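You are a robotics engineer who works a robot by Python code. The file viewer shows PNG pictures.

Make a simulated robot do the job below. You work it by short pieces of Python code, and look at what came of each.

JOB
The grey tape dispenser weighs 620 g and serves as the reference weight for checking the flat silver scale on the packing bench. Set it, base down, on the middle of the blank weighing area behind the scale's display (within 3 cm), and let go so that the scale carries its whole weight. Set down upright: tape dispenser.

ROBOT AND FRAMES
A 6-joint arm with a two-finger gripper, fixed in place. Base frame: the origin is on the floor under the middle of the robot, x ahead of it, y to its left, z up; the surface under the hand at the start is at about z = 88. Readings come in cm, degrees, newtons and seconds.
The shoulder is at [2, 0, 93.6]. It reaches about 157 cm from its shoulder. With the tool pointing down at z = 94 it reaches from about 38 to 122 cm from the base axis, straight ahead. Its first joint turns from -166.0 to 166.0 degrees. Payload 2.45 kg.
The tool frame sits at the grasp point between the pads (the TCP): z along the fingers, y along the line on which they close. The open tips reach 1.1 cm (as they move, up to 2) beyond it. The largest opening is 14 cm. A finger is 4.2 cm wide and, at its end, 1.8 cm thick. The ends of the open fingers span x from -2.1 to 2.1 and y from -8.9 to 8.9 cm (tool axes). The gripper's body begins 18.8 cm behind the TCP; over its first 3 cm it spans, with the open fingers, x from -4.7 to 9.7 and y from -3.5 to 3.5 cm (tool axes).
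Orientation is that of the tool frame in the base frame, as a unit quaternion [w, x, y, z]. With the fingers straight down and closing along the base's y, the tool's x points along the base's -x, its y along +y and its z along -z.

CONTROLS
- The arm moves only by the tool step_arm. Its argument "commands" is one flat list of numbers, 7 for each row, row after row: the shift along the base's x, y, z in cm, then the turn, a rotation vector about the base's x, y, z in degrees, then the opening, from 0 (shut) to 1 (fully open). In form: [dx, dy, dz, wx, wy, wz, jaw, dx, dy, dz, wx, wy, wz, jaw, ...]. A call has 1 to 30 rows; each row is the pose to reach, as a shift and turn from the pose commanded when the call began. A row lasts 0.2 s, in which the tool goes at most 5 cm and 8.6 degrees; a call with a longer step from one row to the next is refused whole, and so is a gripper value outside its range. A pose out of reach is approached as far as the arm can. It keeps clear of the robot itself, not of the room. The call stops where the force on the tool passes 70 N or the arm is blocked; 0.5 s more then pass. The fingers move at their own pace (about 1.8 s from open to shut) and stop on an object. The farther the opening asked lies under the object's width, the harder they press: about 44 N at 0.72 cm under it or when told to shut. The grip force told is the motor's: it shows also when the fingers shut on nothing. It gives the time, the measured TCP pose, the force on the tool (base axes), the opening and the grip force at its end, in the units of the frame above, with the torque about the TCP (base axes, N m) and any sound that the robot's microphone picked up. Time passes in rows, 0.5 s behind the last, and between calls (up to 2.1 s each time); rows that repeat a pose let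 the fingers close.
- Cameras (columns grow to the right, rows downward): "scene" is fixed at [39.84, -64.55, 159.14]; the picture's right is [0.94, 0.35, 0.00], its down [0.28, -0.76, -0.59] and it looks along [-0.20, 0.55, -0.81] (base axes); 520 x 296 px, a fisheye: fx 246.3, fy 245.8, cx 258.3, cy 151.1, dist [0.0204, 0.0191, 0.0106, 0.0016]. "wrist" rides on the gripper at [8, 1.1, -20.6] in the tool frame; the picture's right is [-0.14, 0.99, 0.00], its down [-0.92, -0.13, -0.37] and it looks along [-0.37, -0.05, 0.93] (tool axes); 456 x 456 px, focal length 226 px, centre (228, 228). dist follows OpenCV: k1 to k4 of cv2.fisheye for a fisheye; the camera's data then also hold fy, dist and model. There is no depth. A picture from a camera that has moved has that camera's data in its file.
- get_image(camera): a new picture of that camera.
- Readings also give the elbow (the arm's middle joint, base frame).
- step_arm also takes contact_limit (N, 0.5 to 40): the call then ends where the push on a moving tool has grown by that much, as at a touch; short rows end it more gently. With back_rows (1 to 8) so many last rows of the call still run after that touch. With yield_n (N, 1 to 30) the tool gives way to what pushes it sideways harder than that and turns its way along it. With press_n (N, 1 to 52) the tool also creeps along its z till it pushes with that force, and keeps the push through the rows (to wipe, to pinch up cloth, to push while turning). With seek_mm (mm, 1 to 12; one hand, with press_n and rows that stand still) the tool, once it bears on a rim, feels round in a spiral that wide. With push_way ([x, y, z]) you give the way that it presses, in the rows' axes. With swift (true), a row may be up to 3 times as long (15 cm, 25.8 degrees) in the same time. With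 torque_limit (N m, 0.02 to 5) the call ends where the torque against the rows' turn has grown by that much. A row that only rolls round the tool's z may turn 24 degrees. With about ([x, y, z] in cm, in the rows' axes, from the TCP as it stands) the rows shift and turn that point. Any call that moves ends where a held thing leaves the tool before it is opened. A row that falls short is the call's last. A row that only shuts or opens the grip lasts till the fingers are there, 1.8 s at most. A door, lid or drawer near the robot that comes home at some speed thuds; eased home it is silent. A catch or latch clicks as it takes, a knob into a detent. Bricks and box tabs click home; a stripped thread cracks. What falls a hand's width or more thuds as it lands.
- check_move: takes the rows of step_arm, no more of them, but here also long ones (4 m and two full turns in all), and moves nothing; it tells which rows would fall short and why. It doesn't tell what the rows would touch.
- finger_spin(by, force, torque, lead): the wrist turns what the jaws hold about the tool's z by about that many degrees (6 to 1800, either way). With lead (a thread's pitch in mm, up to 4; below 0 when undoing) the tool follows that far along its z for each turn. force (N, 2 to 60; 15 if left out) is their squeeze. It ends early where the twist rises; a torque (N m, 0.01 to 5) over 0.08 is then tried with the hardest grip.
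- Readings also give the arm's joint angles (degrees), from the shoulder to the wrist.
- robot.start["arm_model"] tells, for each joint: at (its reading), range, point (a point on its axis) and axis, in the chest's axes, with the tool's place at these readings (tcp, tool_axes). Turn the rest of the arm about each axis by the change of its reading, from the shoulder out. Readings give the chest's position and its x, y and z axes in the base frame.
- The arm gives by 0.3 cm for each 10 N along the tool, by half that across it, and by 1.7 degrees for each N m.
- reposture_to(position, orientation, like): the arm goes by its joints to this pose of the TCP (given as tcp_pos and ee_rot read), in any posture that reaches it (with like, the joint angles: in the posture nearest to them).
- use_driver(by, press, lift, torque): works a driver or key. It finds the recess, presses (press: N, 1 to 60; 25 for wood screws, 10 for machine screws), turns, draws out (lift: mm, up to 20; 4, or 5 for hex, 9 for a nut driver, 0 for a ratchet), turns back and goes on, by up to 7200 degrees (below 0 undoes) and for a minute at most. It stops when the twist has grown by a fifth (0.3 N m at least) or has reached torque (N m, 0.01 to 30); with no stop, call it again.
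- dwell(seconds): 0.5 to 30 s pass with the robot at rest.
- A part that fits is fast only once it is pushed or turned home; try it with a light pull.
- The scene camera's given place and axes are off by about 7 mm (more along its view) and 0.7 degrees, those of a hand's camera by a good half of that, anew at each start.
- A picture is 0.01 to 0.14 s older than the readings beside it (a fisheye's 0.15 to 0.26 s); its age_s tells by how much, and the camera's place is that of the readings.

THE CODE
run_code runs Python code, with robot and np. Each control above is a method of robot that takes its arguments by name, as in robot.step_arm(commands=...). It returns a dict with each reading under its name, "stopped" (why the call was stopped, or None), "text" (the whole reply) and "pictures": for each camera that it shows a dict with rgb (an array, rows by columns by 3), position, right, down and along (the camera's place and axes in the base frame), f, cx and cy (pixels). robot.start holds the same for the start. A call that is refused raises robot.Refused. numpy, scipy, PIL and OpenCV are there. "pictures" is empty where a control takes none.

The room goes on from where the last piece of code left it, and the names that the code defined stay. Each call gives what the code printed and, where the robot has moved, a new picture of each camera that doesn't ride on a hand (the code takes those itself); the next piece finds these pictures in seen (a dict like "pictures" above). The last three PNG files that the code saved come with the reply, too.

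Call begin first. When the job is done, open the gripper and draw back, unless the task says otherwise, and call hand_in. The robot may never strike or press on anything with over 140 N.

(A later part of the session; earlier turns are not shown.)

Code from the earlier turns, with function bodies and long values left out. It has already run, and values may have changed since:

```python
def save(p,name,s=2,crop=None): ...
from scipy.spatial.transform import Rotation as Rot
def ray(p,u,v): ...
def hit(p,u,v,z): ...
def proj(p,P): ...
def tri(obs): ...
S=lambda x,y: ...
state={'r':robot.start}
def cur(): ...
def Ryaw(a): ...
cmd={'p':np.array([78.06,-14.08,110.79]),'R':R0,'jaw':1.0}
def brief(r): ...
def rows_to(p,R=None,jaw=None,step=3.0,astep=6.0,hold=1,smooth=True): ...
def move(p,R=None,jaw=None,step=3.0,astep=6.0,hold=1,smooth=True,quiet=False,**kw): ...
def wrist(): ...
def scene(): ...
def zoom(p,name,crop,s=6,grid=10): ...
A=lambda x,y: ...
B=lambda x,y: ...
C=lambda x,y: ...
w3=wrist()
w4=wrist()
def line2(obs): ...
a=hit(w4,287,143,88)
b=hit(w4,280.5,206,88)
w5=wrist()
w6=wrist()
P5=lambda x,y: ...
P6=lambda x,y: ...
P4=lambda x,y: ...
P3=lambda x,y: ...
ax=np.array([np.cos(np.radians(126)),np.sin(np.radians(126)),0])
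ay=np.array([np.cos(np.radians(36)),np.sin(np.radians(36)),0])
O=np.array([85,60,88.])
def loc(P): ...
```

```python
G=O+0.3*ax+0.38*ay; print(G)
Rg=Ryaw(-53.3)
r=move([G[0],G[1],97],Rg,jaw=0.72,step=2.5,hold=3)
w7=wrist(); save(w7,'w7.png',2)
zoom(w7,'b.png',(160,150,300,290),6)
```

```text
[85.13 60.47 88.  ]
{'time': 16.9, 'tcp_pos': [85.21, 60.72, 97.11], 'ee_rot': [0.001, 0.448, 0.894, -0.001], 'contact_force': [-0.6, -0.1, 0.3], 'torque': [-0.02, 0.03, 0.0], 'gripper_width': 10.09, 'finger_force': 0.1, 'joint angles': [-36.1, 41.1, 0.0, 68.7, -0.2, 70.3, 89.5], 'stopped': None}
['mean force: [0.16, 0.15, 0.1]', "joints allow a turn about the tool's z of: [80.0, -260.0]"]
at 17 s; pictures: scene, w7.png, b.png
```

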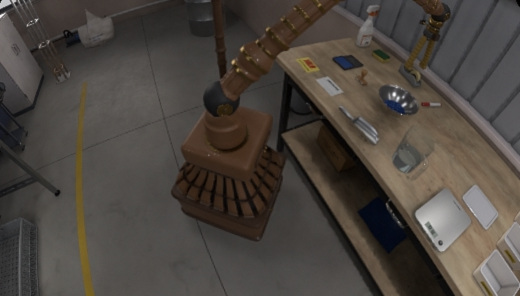

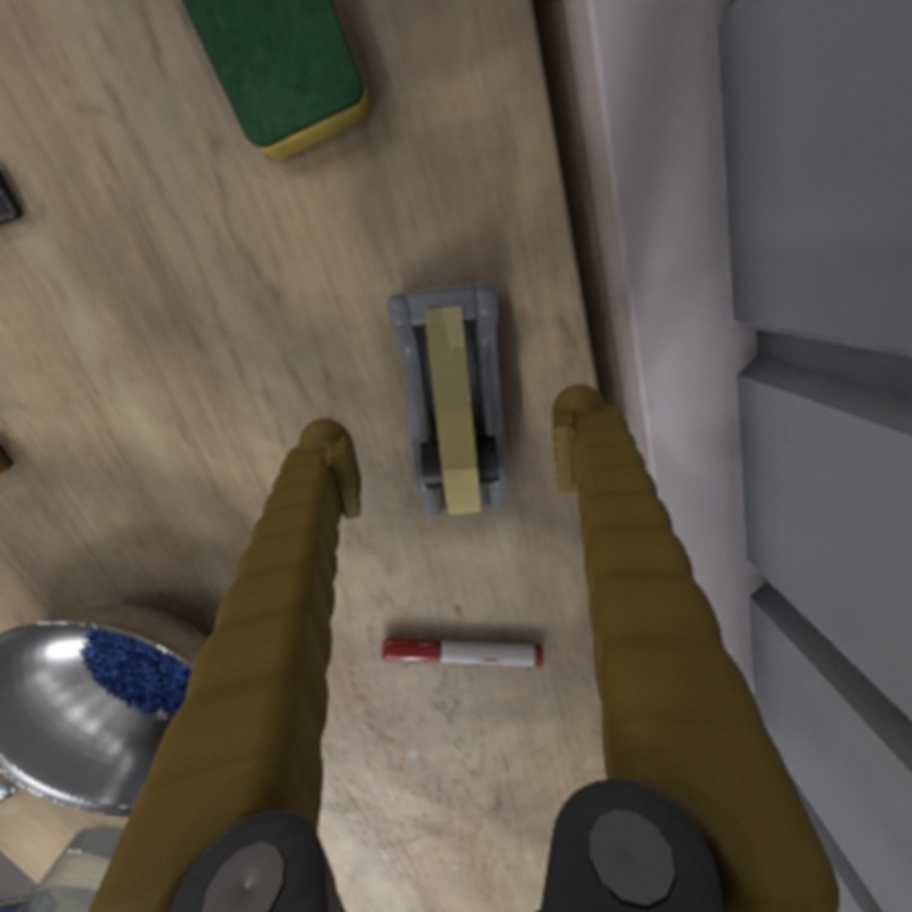

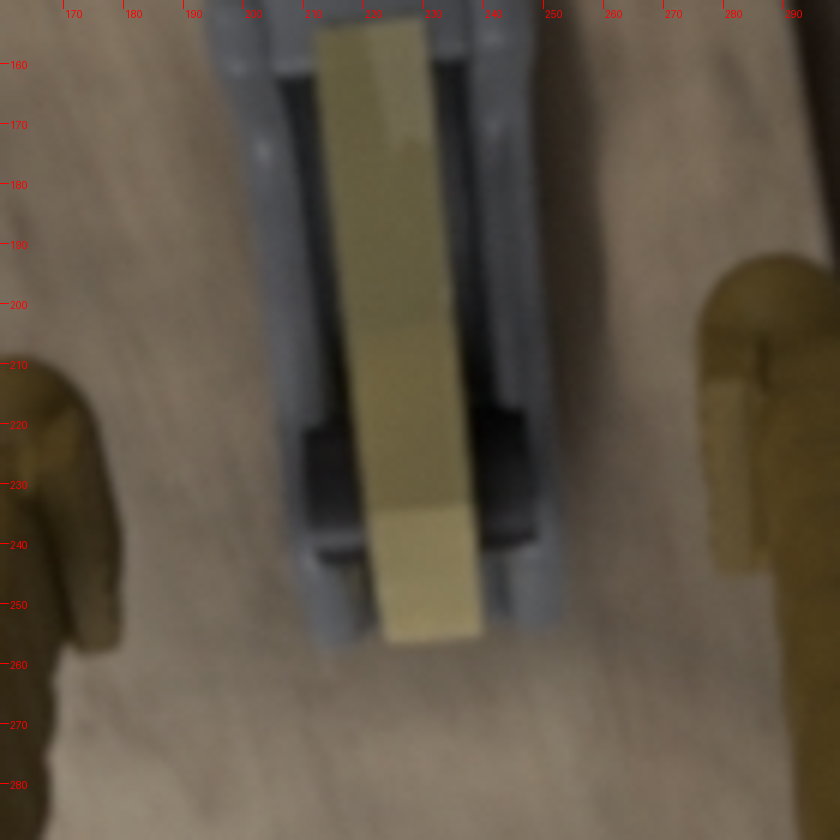

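```python
r=move([G[0],G[1],90.4],Rg,step=1.0,hold=3,contact_limit=6)
w8=wrist(); save(w8,'w8.png',2)
zoom(scene(),'c.png',(380,35,450,105),12,5)
```

```text
{'time': 20.6, 'tcp_pos': [85.3, 60.44, 90.43], 'ee_rot': [0.001, 0.448, 0.894, -0.001], 'contact_force': [-0.1, -0.8, -0.1], 'torque': [0.01, 0.02, -0.01], 'gripper_width': 10.09, 'finger_force': 0.0, 'joint angles': [-36.1, 42.8, 0.0, 72.5, -0.2, 64.7, 89.5], 'stopped': None}
['mean force: [0.1, 0.07, 0.0]', "joints allow a turn about the tool's z of: [80.0, -260.0]"]
at 21 s; pictures: scene, w8.png, c.png
```

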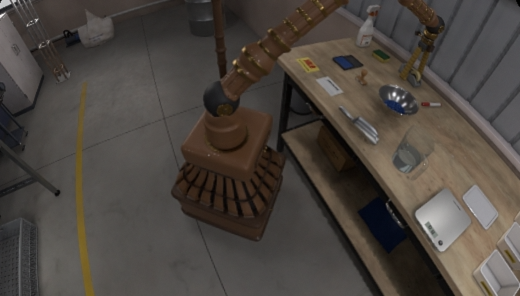

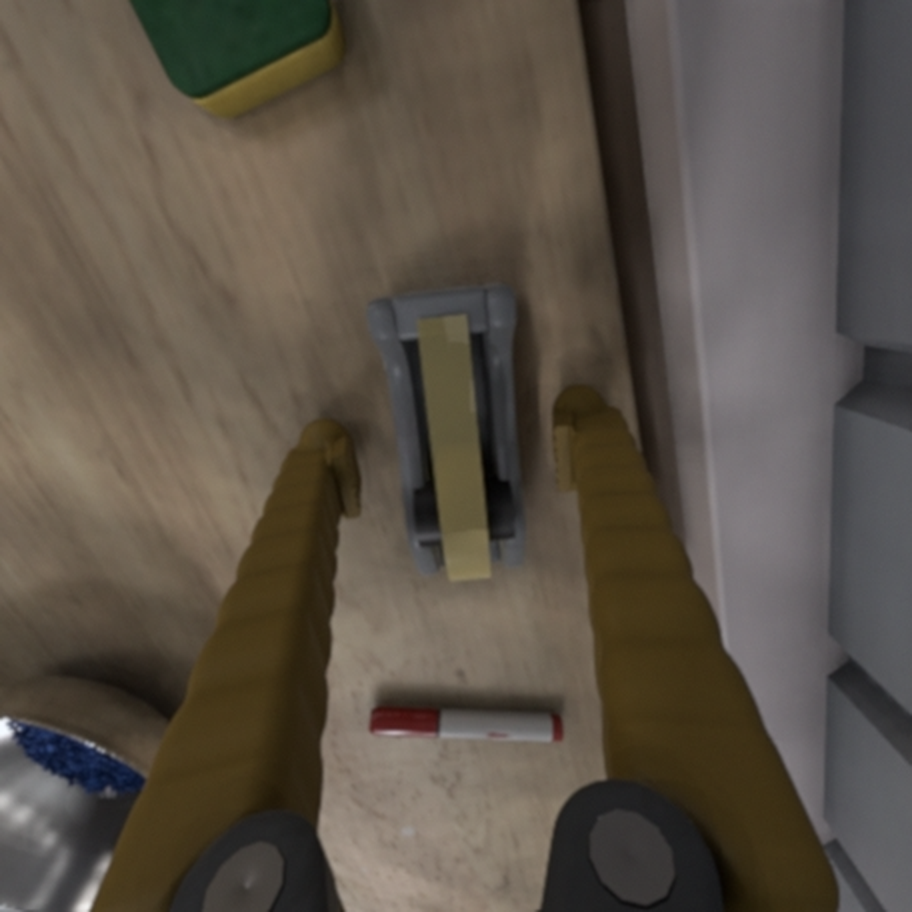

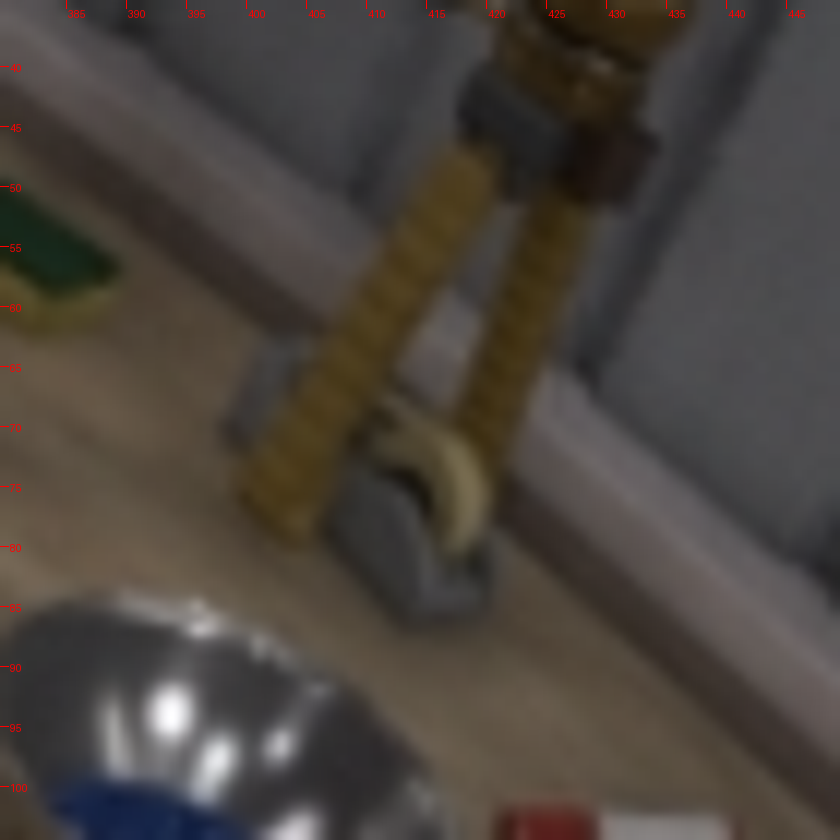

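```python
G2=G+0.2*ay
r=move([G2[0],G2[1],90.4],Rg,jaw=0.5,step=1.0,hold=3)
def jaws(seq):
    r=robot.step_arm(commands=[float(x) for j in seq for x in [0,0,0,0,0,0,j]]); state['r']=r; cmd['jaw']=seq[-1]; brief(r); return r
r=jaws([0.46,0.43,0.40,0.37,0.34,0.3,0.3,0.3])
w9=wrist(); save(w9,'w9.png',2)
```

```text
{'time': 21.5, 'tcp_pos': [85.31, 60.54, 90.49], 'ee_rot': [0.001, 0.448, 0.894, -0.001], 'contact_force': [-0.3, -0.2, 1.2], 'torque': [-0.01, 0.0, 0.0], 'gripper_width': 6.97, 'finger_force': 0.0, 'joint angles': [-36.1, 42.9, 0.0, 72.3, -0.2, 64.8, 89.4], 'stopped': None}
['mean force: [-0.13, 0.28, 0.04]', "joints allow a turn about the tool's z of: [80.0, -260.0]"]
{'time': 24.9, 'tcp_pos': [85.33, 60.58, 90.58], 'ee_rot': [-0.001, 0.45, 0.893, 0.002], 'contact_force': [-2.9, -2.3, 2.9], 'torque': [0.25, 0.1, 0.3], 'gripper_width': 6.07, 'finger_force': 41.3, 'joint angles': [-36.0, 42.9, 0.0, 72.3, 0.2, 64.7, 89.3], 'stopped': None}
['mean force: [-0.37, -0.11, 1.23]', "joints allow a turn about the tool's z of: [80.0, -260.0]"]
at 25 s; pictures: scene, w9.png
```

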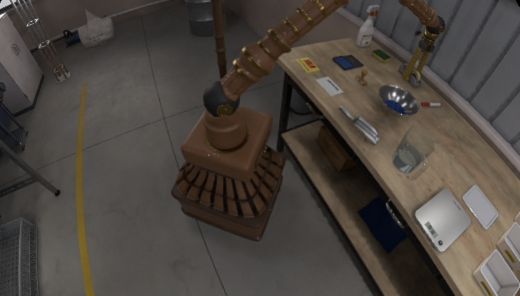

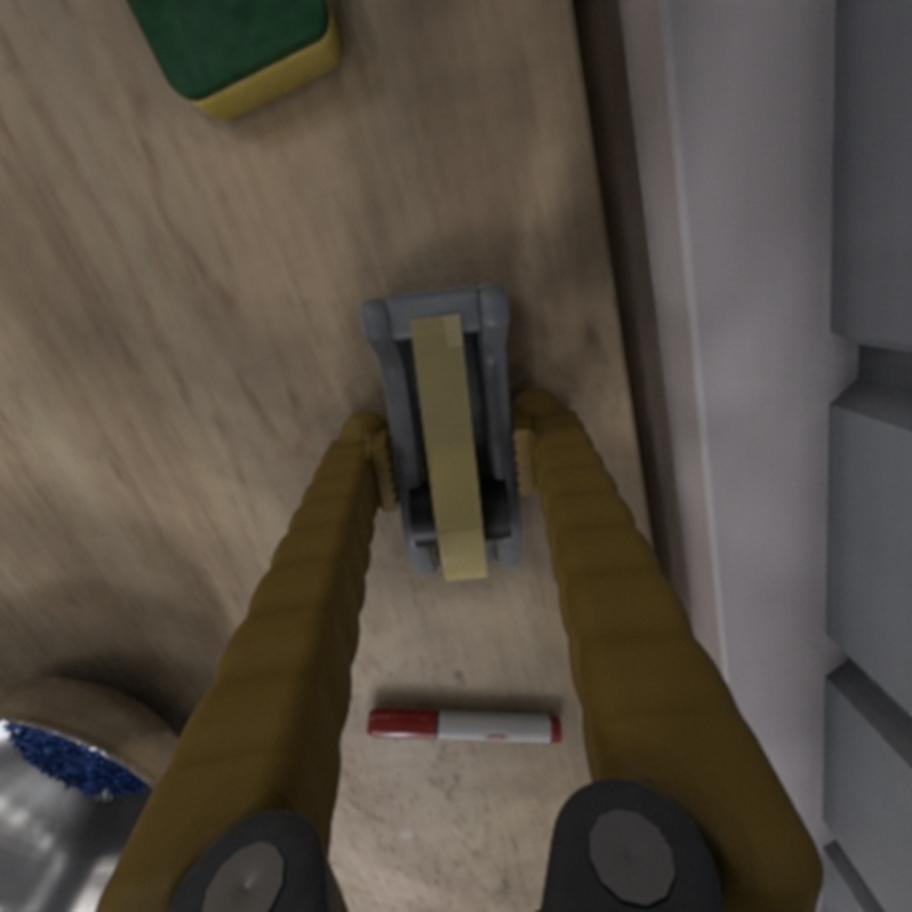

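```python
r=move([G2[0],G2[1],93.5],Rg,step=0.8,hold=4)
r=robot.dwell(seconds=1.0); brief(r)
w10=wrist(); save(w10,'w10.png',2)
zoom(scene(),'c.png',(380,35,450,105),12,5)
```

```text
{'time': 27.0, 'tcp_pos': [85.44, 60.55, 93.49], 'ee_rot': [-0.001, 0.449, 0.893, -0.001], 'contact_force': [-0.1, 0.4, -5.6], 'torque': [-0.03, 0.0, -0.02], 'gripper_width': 6.07, 'finger_force': 41.7, 'joint angles': [-36.0, 42.2, 0.0, 70.5, 0.0, 67.4, 89.3], 'stopped': None}
['mean force: [-0.15, 0.07, -5.86]', "joints allow a turn about the tool's z of: [80.0, -260.0]"]
{'time': 28.0, 'tcp_pos': [85.44, 60.55, 93.49], 'ee_rot': [-0.001, 0.449, 0.893, -0.001], 'contact_force': [0.9, 0.0, -6.4], 'torque': [-0.03, -0.03, 0.02], 'gripper_width': 6.07, 'finger_force': 41.7, 'joint angles': [-36.0, 42.2, 0.0, 70.5, 0.0, 67.4, 89.3], 'stopped': None}
['mean force: [0.05, 0.08, -6.16]']
at 28 s; pictures: scene, w10.png, c.png
```

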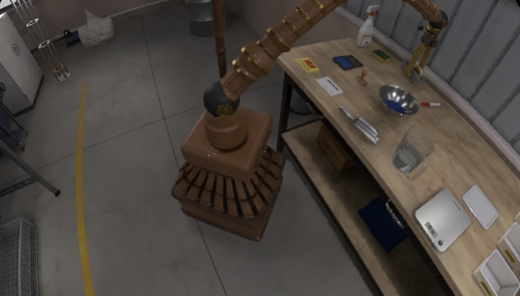

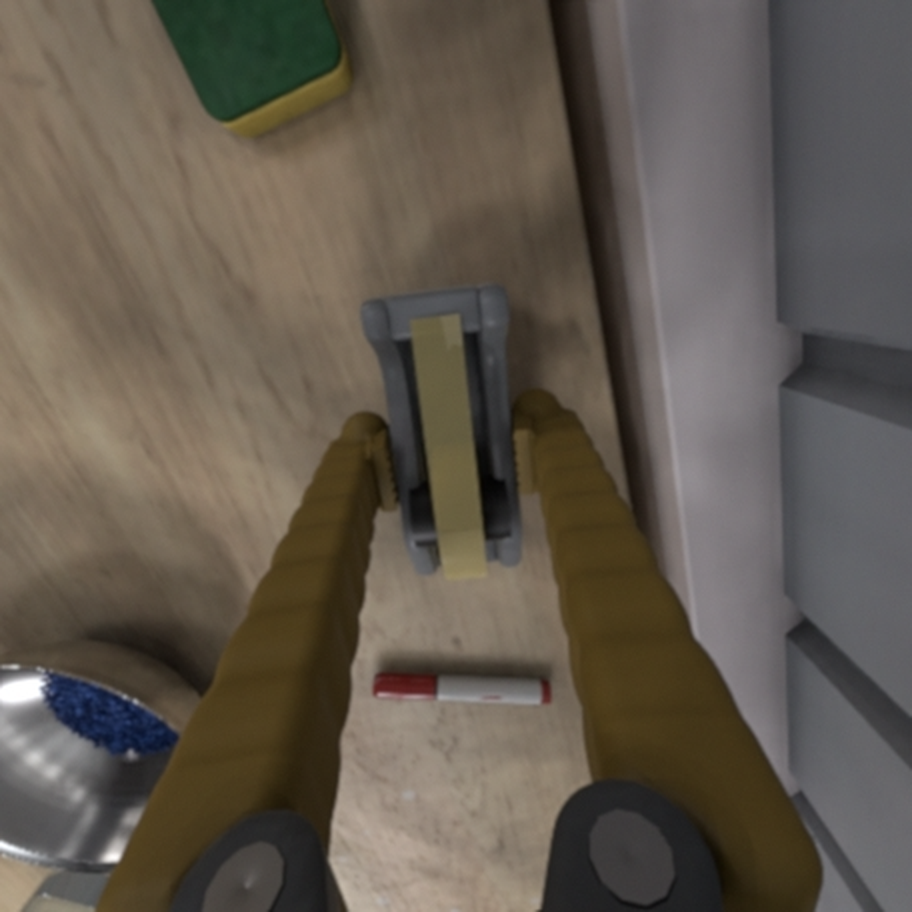

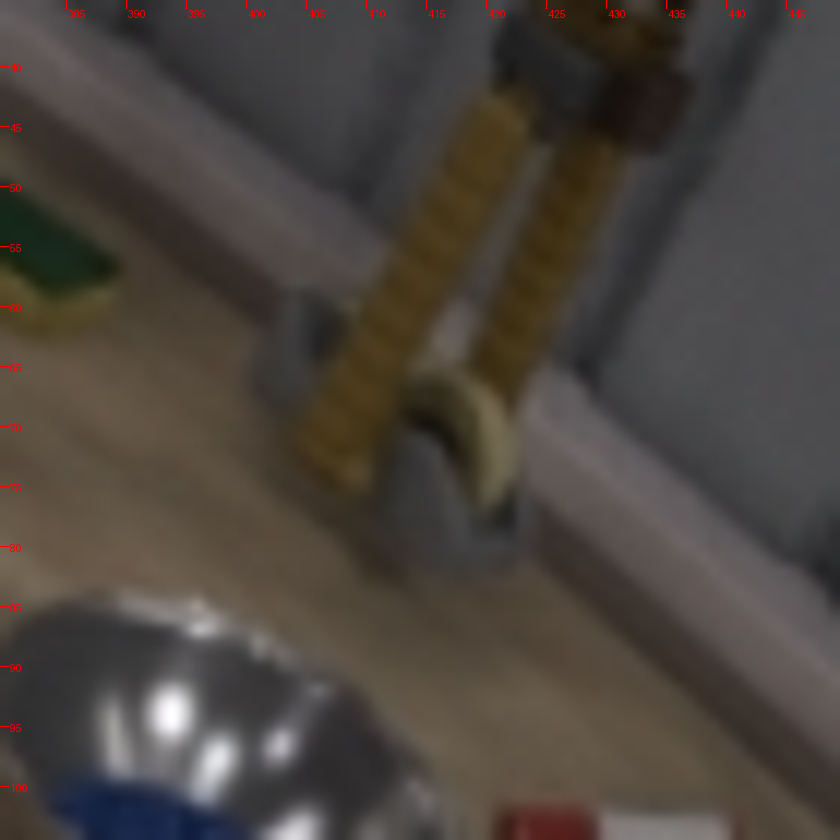

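```python
r=move([84,58,116],Rg,step=2.5,hold=1)
Rs=Ryaw(-45.7)
r=move([97,18,116],Rs,step=3,hold=0)
T=np.array([95.6,-20.1])
r=move([T[0],T[1],114],Rs,step=3,hold=2)
w11=wrist(); save(w11,'w11.png',2)
```

```text
{'time': 29.8, 'tcp_pos': [84.87, 59.59, 101.75], 'ee_rot': [0.001, 0.449, 0.893, 0.002], 'contact_force': [0.0, -0.3, -0.3], 'torque': [0.04, -0.01, 0.01], 'gripper_width': 4.18, 'finger_force': 0.1, 'joint angles': [-35.7, 39.0, 0.0, 67.6, 0.0, 73.1, 89.1], 'stopped': 'stopped in row 7: the held thing left the tool; the commanded pose is now the measured one'}
["joints allow a turn about the tool's z of: [80.0, -260.0]", 'stopped in row 7: the held thing left the tool; the commanded pose is now the measured one']
{'time': 34.7, 'tcp_pos': [97.04, 17.91, 115.91], 'ee_rot': [0.0, 0.389, 0.921, 0.0], 'contact_force': [0.7, 0.4, 0.3], 'torque': [-0.01, 0.02, 0.01], 'gripper_width': 4.18, 'finger_force': 0.1, 'joint angles': [-10.7, 32.3, 0.0, 65.0, 0.0, 82.7, 56.4], 'stopped': None}
["joints allow a turn about the tool's z of: [110.0, -220.0]"]
{'time': 39.2, 'tcp_pos': [95.53, -20.23, 114.07], 'ee_rot': [-0.001, 0.388, 0.922, -0.001], 'contact_force': [0.2, 1.0, -0.8], 'torque': [-0.02, 0.01, -0.02], 'gripper_width': 4.18, 'finger_force': 0.1, 'joint angles': [12.2, 31.5, 0.0, 68.4, 0.0, 80.0, 33.6], 'stopped': None}
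['mean force: [0.12, 0.31, -0.05]', "joints allow a turn about the tool's z of: [130.0, -200.0]"]
at 39 s; pictures: scene, w11.png
```

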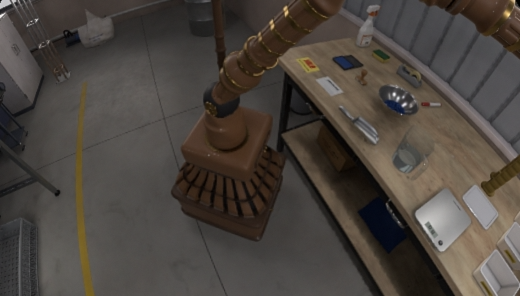

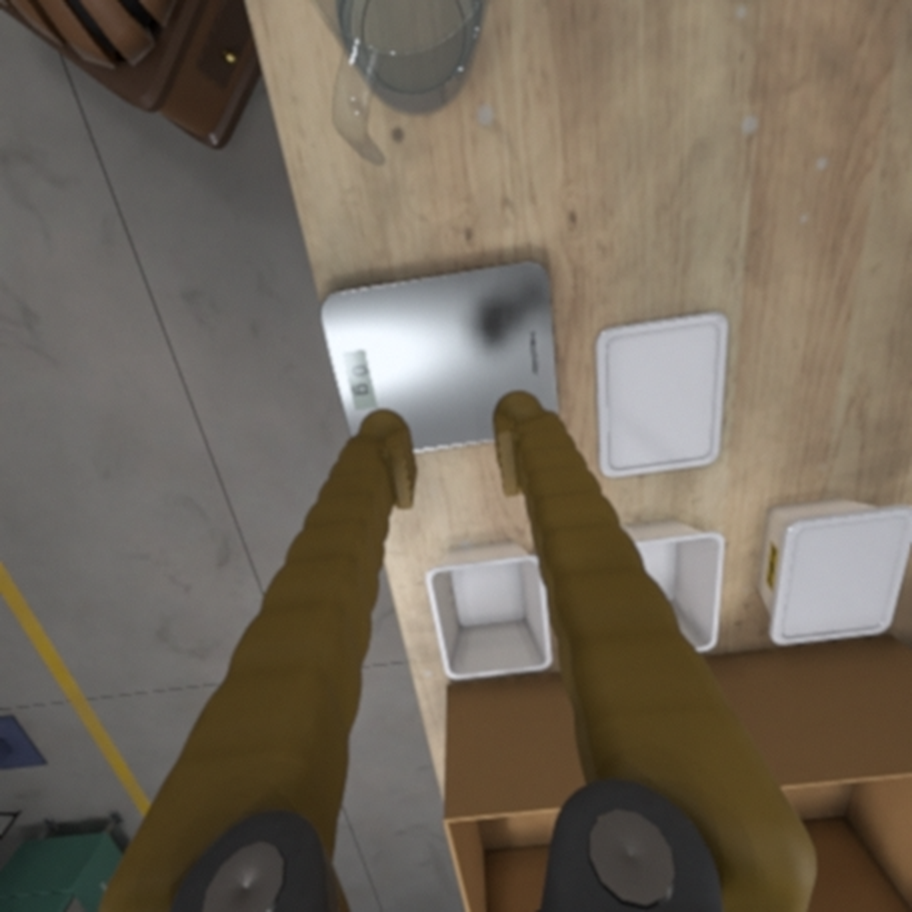

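```python
zoom(scene(),'c.png',(385,50,440,100),16,5)
r=move([92,20,118],Ryaw(-50),jaw=0.85,step=4,hold=0,quiet=True); assert not r['stopped']
r=move([78,52,112],Ryaw(-54),step=4,hold=2); assert not r['stopped']
w12=wrist(); save(w12,'w12.png',2)
r=move([85,60,104],Ryaw(-54),step=3,hold=2)
w13=wrist(); save(w13,'w13.png',2)
```

```text
{'time': 46.2, 'tcp_pos': [77.86, 52.06, 111.83], 'ee_rot': [-0.001, 0.456, 0.89, 0.001], 'contact_force': [0.3, 0.3, 0.1], 'torque': [-0.01, -0.01, 0.04], 'gripper_width': 11.9, 'finger_force': 0.0, 'joint angles': [-34.4, 28.4, 0.0, 76.1, 0.1, 75.5, 88.5], 'stopped': None}
['mean force: [0.01, 0.02, 0.04]', "joints allow a turn about the tool's z of: [80.0, -260.0]"]
{'time': 48.1, 'tcp_pos': [85.09, 59.88, 103.94], 'ee_rot': [-0.002, 0.455, 0.89, 0.001], 'contact_force': [0.7, -0.9, 0.1], 'torque': [0.0, 0.03, 0.02], 'gripper_width': 11.9, 'finger_force': 0.0, 'joint angles': [-35.7, 39.2, 0.0, 65.1, 0.2, 75.7, 89.9], 'stopped': None}
['mean force: [0.18, -0.47, -0.04]', "joints allow a turn about the tool's z of: [80.0, -260.0]"]
at 48 s; pictures: scene, c.png, w12.png, w13.png
```

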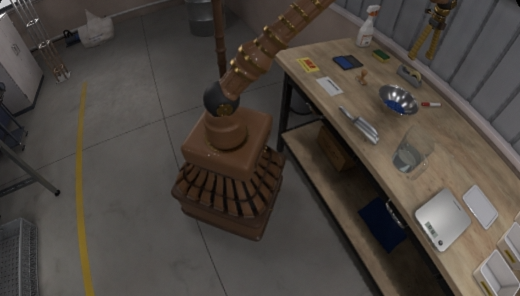

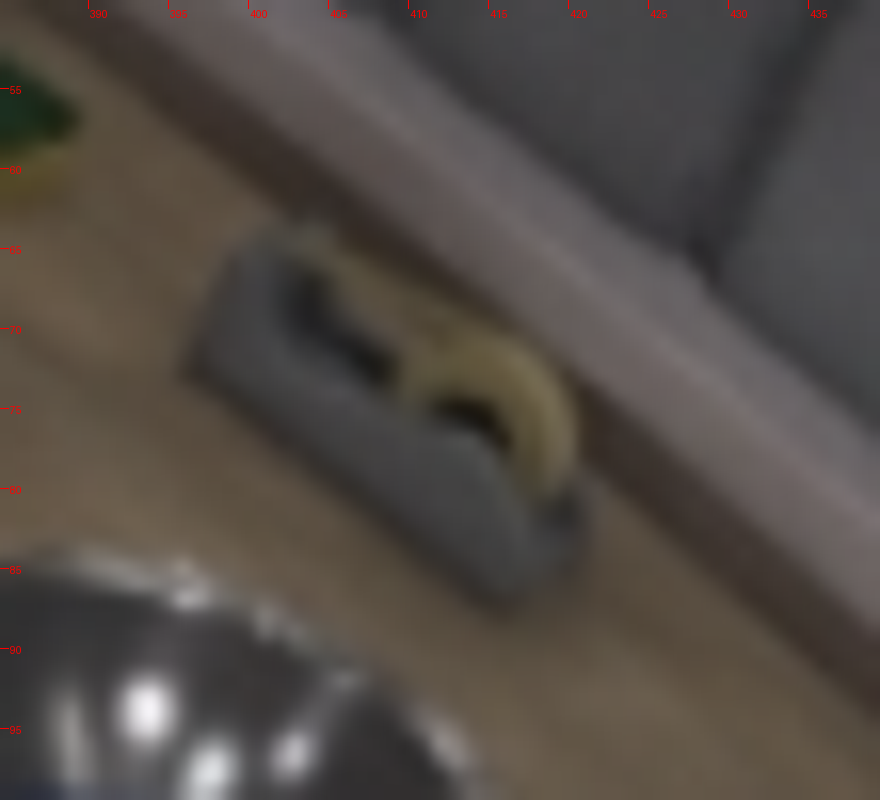

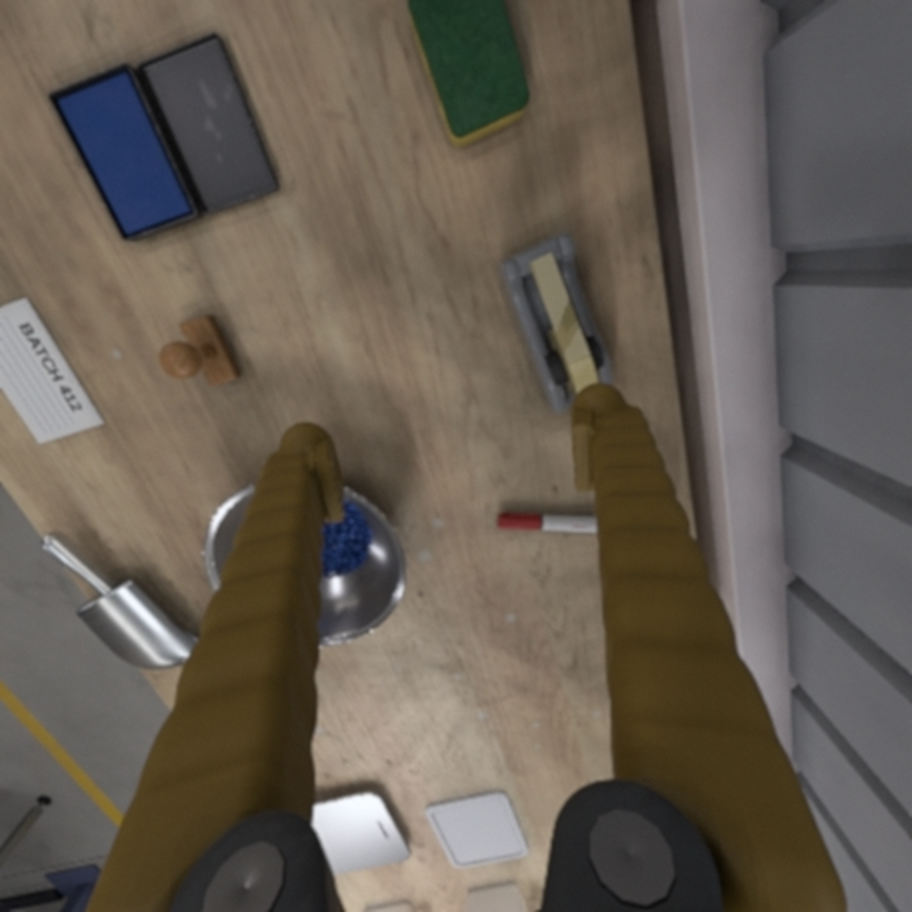

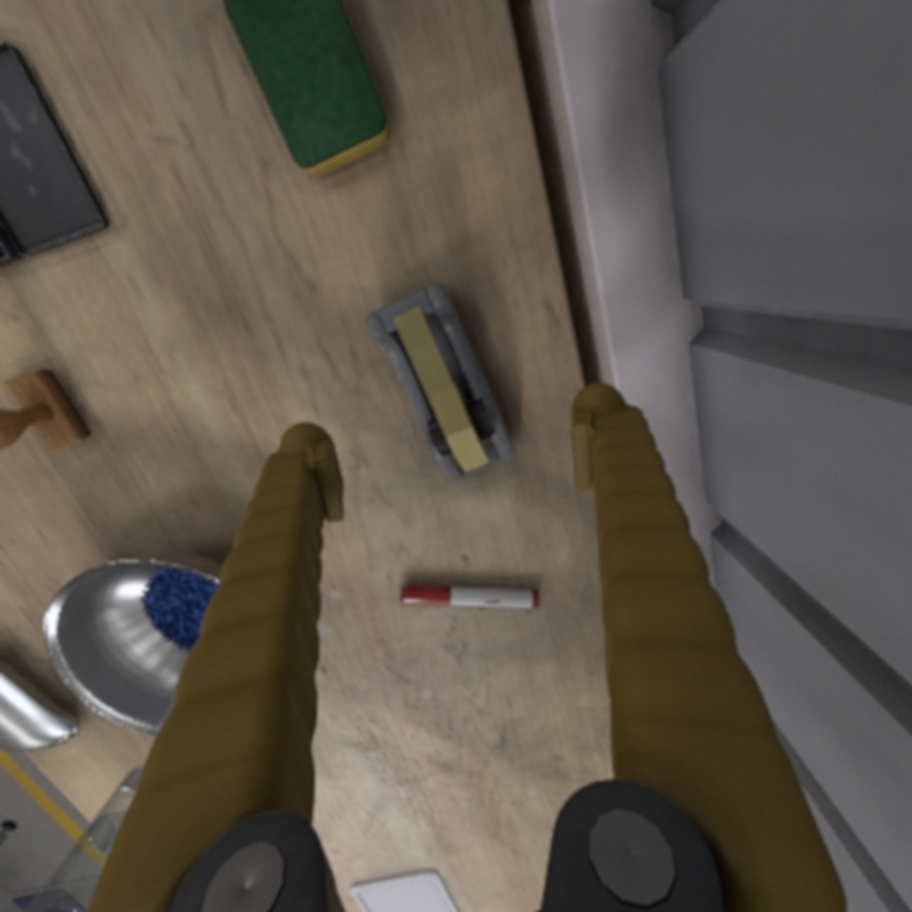

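```python
zoom(w9,'a.png',(165,135,290,300),6)
zoom(w10,'b.png',(165,135,290,300),6)
print(np.abs(w9['rgb'][140:290,195:255].astype(float)-w10['rgb'][140:290,195:255]).mean())
# camera in tool frame
pt={'position':np.array([8,1.1,-20.6]),'right':np.array([-0.137,0.9905,0]),'down':np.array([-0.921,-0.128,-0.368]),'along':np.array([-0.3647,-0.0495,0.9298]),'f':226.5,'cx':228,'cy':228}
for y in (3.03,-3.03):
    print([ (x,z,proj(pt,[x,y,z])) for x in (2.1,-2.1) for z in (-2,0,2)])
r=move([72,50,102],Ryaw(-36),step=3,hold=2); assert not r['stopped']
w14=wrist(); save(w14,'w14.png',2)
```

```text
11.780074074074074
[(2.1, -2, array([259.84, 208.59])), (2.1, 0, array([257.05, 202.44])), (2.1, 2, array([254.7 , 197.27])), (-2.1, -2, array([263.74, 251.97])), (-2.1, 0, array([260.82, 242.68])), (-2.1, 2, array([258.34, 234.8 ]))]
[(2.1, -2, array([190.16, 217.83])), (2.1, 0, array([193.44, 210.96])), (2.1, 2, array([196.19, 205.18])), (-2.1, -2, array([199.05, 259.93])), (-2.1, 0, array([201.39, 250.12])), (-2.1, 2, array([203.38, 241.77]))]
{'time': 50.5, 'tcp_pos': [71.99, 49.62, 101.88], 'ee_rot': [-0.003, 0.312, 0.95, 0.001], 'contact_force': [-0.7, 0.8, -0.2], 'torque': [-0.02, -0.02, -0.02], 'gripper_width': 11.9, 'finger_force': 0.0, 'joint angles': [-35.3, 25.8, 0.0, 91.2, 0.3, 63.1, 71.4], 'stopped': None}
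['mean force: [-0.03, -0.12, 0.16]', "joints allow a turn about the tool's z of: [100.0, -240.0]"]
at 51 s; pictures: scene, a.png, b.png, w14.png
```

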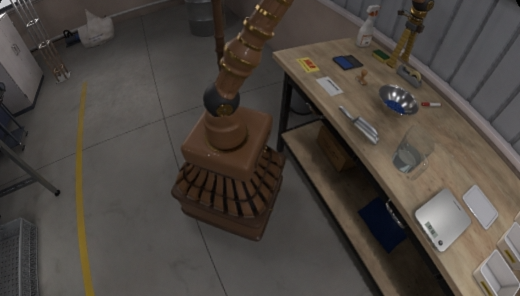

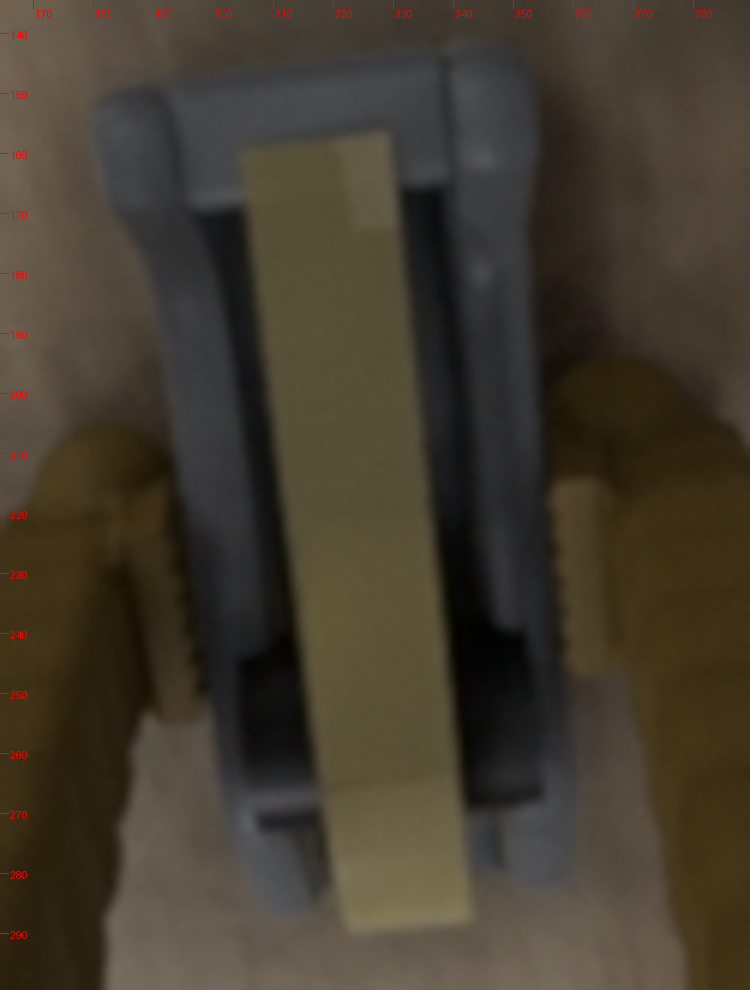

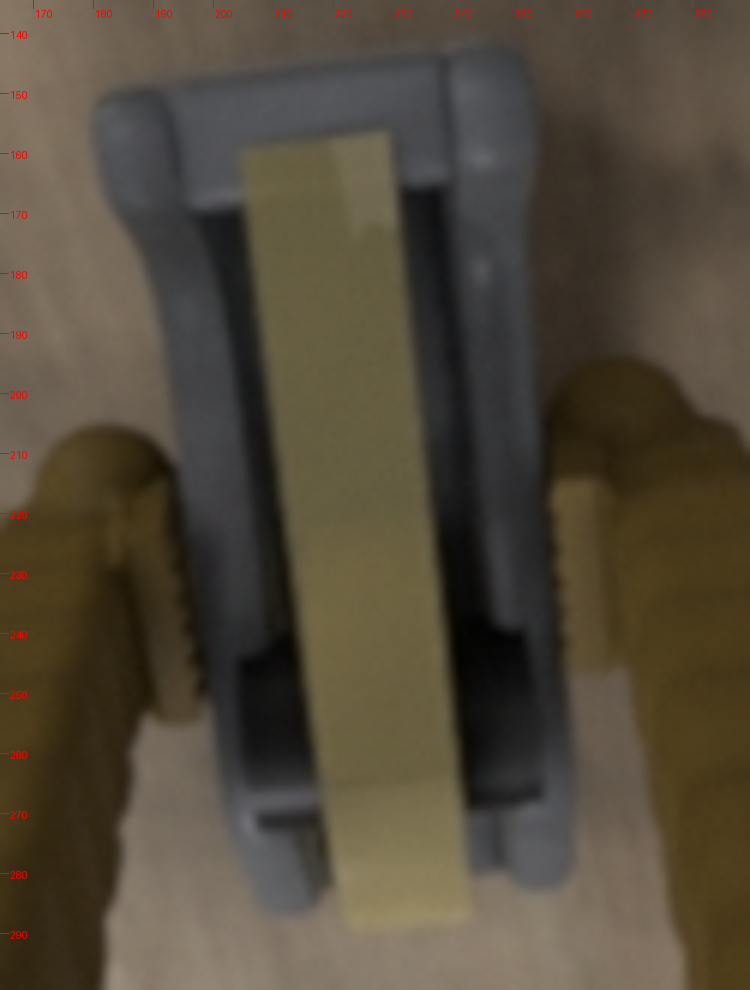

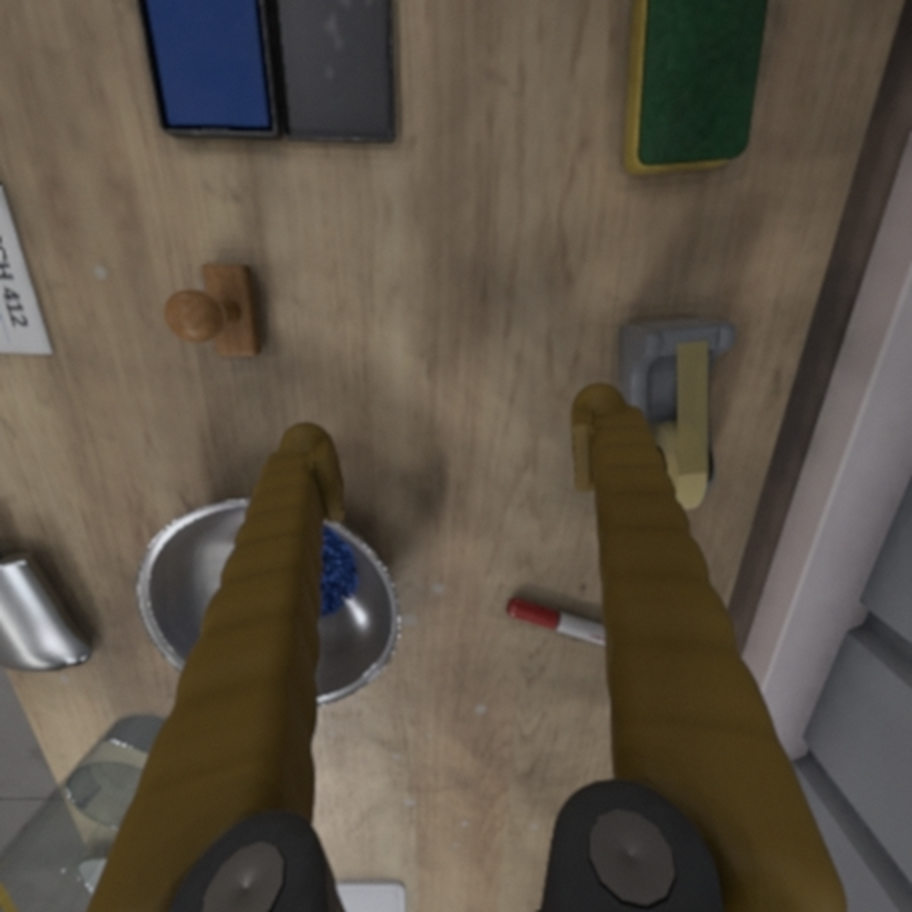

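```python
r=move([72,48,105],Ryaw(54),step=3,astep=7,hold=1); assert not r['stopped']
r=move([74,50,99],Rot.from_rotvec(np.radians(15)*np.array([np.cos(np.radians(-36)),np.sin(np.radians(-36)),0]))*Ryaw(54),step=2,astep=6,hold=2); assert not r['stopped']
w15=wrist(); save(w15,'w15.png',2)
```

```text
{'time': 54.8, 'tcp_pos': [71.97, 48.01, 104.97], 'ee_rot': [-0.002, -0.455, 0.89, -0.001], 'contact_force': [1.2, 0.9, 0.3], 'torque': [0.04, 0.01, 0.01], 'gripper_width': 11.9, 'finger_force': 0.0, 'joint angles': [-34.4, 24.1, 0.0, 90.6, -0.1, 65.5, -19.6], 'stopped': None}
["joints allow a turn about the tool's z of: [190.0, -150.0]"]
{'time': 56.3, 'tcp_pos': [74.03, 49.91, 98.86], 'ee_rot': [0.113, -0.452, 0.883, 0.06], 'contact_force': [-0.5, 0.9, 0.5], 'torque': [0.0, -0.02, 0.0], 'gripper_width': 11.9, 'finger_force': 0.1, 'joint angles': [-32.8, 22.8, 0.0, 100.8, 7.8, 43.0, -26.4], 'stopped': None}
['mean force: [0.37, 0.13, 0.12]', "joints allow a turn about the tool's z of: [200.0, -140.0]"]
at 56 s; pictures: scene, w15.png
```

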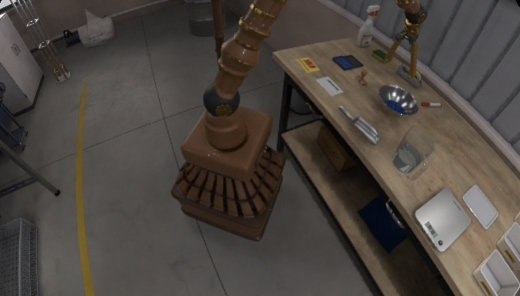

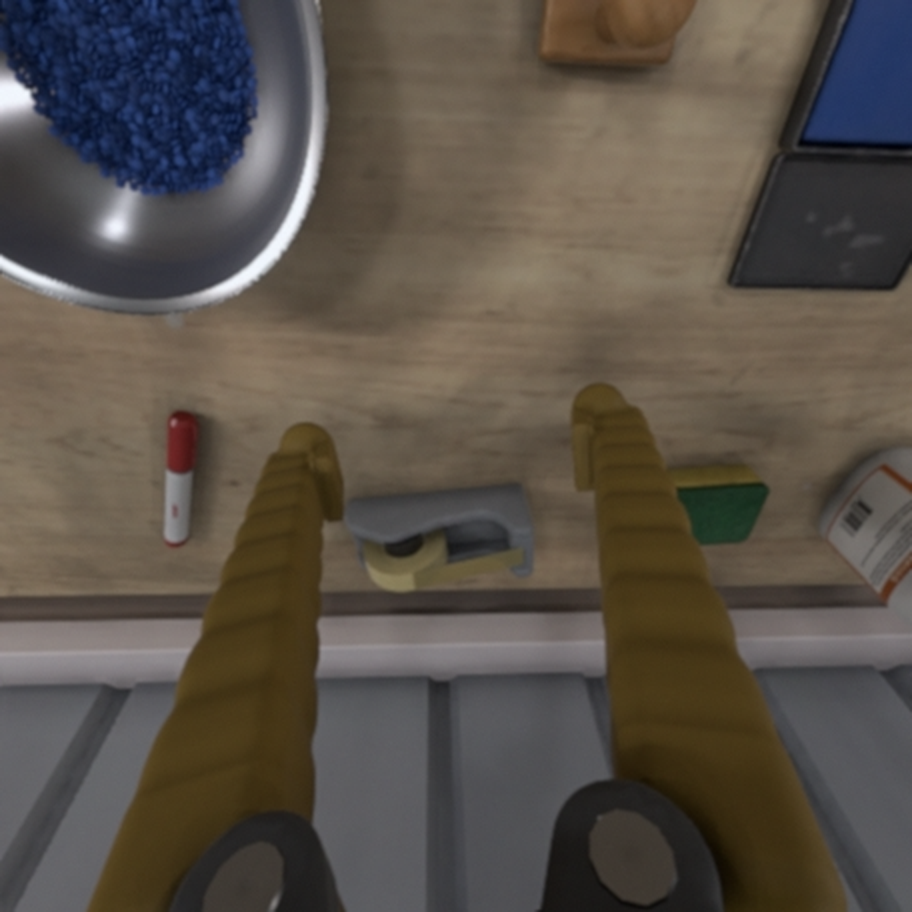

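```python
zoom(w15,'a.png',(160,230,280,305),8)
zoom(w13,'b.png',(175,135,265,245),8)
zoom(w12,'c.png',(240,110,320,215),8)
```

```text
at 56 s; pictures: a.png, b.png, c.png
```

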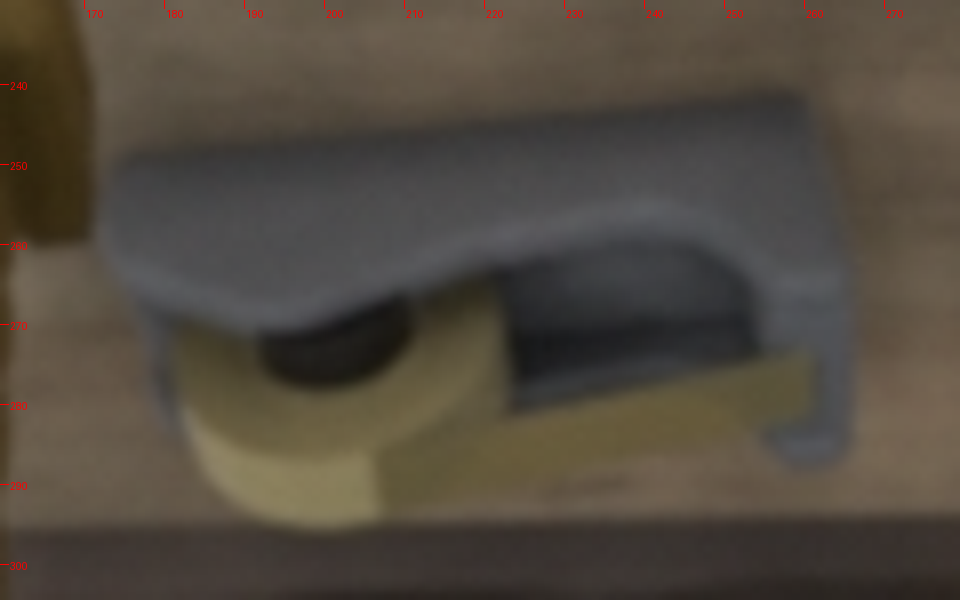

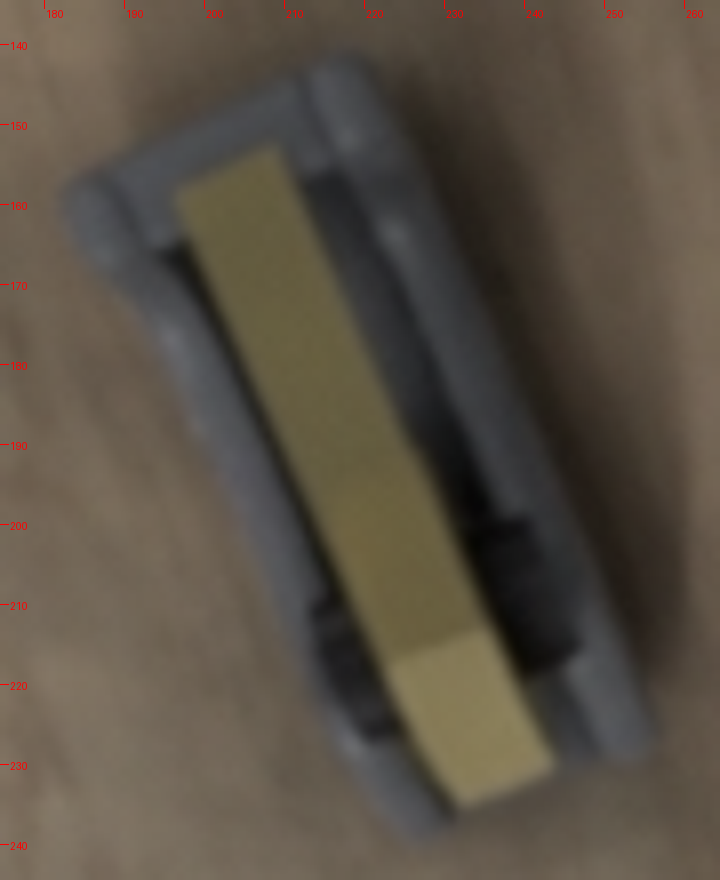

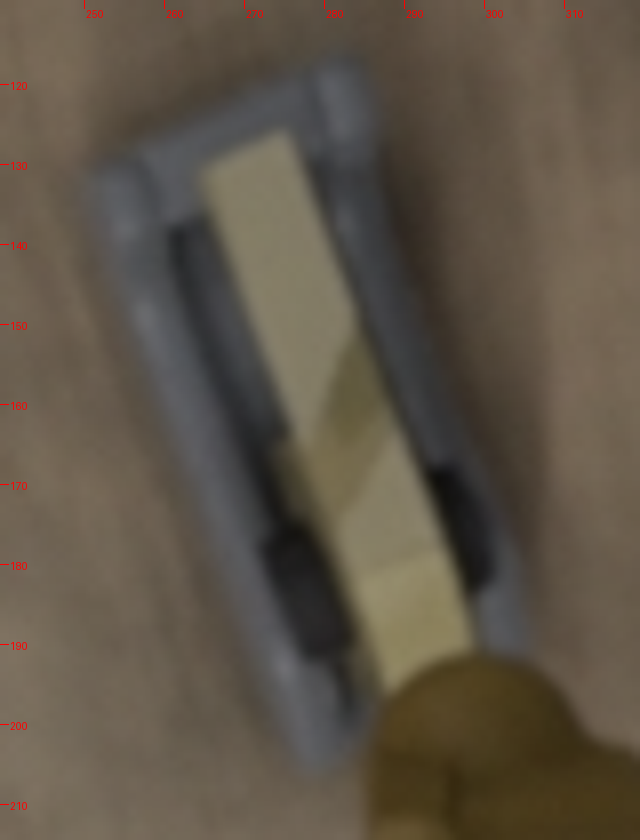

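```python
Q15=lambda x,y:(w15,160+x/8-.5,230+y/8-.5)
Q13=lambda x,y:(w13,175+x/8-.5,135+y/8-.5)
Q12=lambda x,y:(w12,240+x/8-.5,110+y/8-.5)
res={}
for n,o in [('eL',[Q15(812,352),Q13(172,192),Q12(200,172)]),('eR',[Q15(812,413),Q13(277,143),Q12(285,128)]),('rL',[Q15(373,452),Q13(388,665),Q12(360,580)]),('rR',[Q15(382,515),Q13(487,627),Q12(445,552)])]:
    P,e=tri(o); res[n]=P; print(n,P,e)
e=(res['eL']+res['eR'])/2; rr=(res['rL']+res['rR'])/2
d=(e-rr); d[2]=0; print(np.linalg.norm(d)); d/=np.linalg.norm(d); ang=np.degrees(np.arctan2(d[1],d[0])); print(ang)
bx=d; by=np.array([d[1],-d[0],0])
Cn=e-6.7*bx; Cn[2]=88; print('centre',Cn)
def loc2(P): return np.array([(P-Cn)@bx,(P-Cn)@by,P[2]-88])
b1=hit(*Q15(120,158),88); b2=hit(*Q15(805,92),88); print(loc2(b1),loc2(b2),np.degrees(np.arctan2(*(b2-b1)[1::-1])))
def onwall(o,y=-2.8):
    p,u,v=o; dd=ray(p,u,v); oo=np.array(p['position']); t=(y-(oo-Cn)@by)/(dd@by); return loc2(oo+t*dd)
for c in [(120,158),(110,240),(180,290),(270,308),(350,283),(450,243),(550,215),(660,200),(740,235),(790,275),(840,270),(805,92)]:
    print(onwall(Q15(*c)))
```

```text
eL [78.83 62.95 93.3 ] [array([ 1.6, -0.4]), array([0.4, 0.6]), array([0.5, 0.9])]
eR [79.98 64.43 93.17] [array([ 1.7, -0.5]), array([0.1, 0.5]), array([0.9, 1.1])]
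rL [85.55 57.75 94.71] [array([ 0.8, -0.3]), array([0.1, 0.2]), array([0.2, 0.5])]
rR [86.76 59.12 94.7 ] [array([ 0.7, -0.4]), array([0.1, 0.6]), array([0.3, 0.1])]
8.553783992770732
142.10580796895675
centre [84.69 59.57 88.  ]
[-7.24 -2.88  0.  ] [ 7.13 -2.86  0.  ] 142.03350625354665
[-7.28 -2.8  -0.09]
[-7.09 -2.8   2.39]
[-5.47 -2.8   3.98]
[-3.67 -2.8   4.68]
[-2.17 -2.8   4.22]
[-0.26 -2.8   3.4 ]
[ 1.7  -2.8   2.88]
[ 3.87 -2.8   2.76]
[ 5.3  -2.8   3.93]
[ 6.08 -2.8   5.1 ]
[ 7.01 -2.8   5.09]
[ 7.14 -2.8  -0.07]
at 56 s; pictures: none, as the robot has not moved
```

```python
r=move([78,54,108],Ryaw(54),step=3,hold=0,quiet=True); assert not r['stopped']
Rg=Ryaw(ang-180)
G=Cn-0.3*bx
r=move([G[0],G[1],106],Rg,step=3,astep=7,hold=1,quiet=True); assert not r['stopped']
r=move([G[0],G[1],97],Rg,jaw=0.72,step=2.5,hold=2); assert not r['stopped']
w16=wrist(); save(w16,'w16.png',2)
```

```text
{'time': 64.2, 'tcp_pos': [84.86, 59.25, 97.08], 'ee_rot': [0.0, 0.325, 0.946, -0.001], 'contact_force': [-0.2, 0.3, 0.4], 'torque': [0.0, 0.01, 0.0], 'gripper_width': 10.14, 'finger_force': 0.1, 'joint angles': [-35.6, 40.2, 0.0, 70.4, -0.2, 69.4, 73.7], 'stopped': None}
['mean force: [-0.11, 0.23, -0.14]', "joints allow a turn about the tool's z of: [90.0, -240.0]"]
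at 64 s; pictures: scene, w16.png
```

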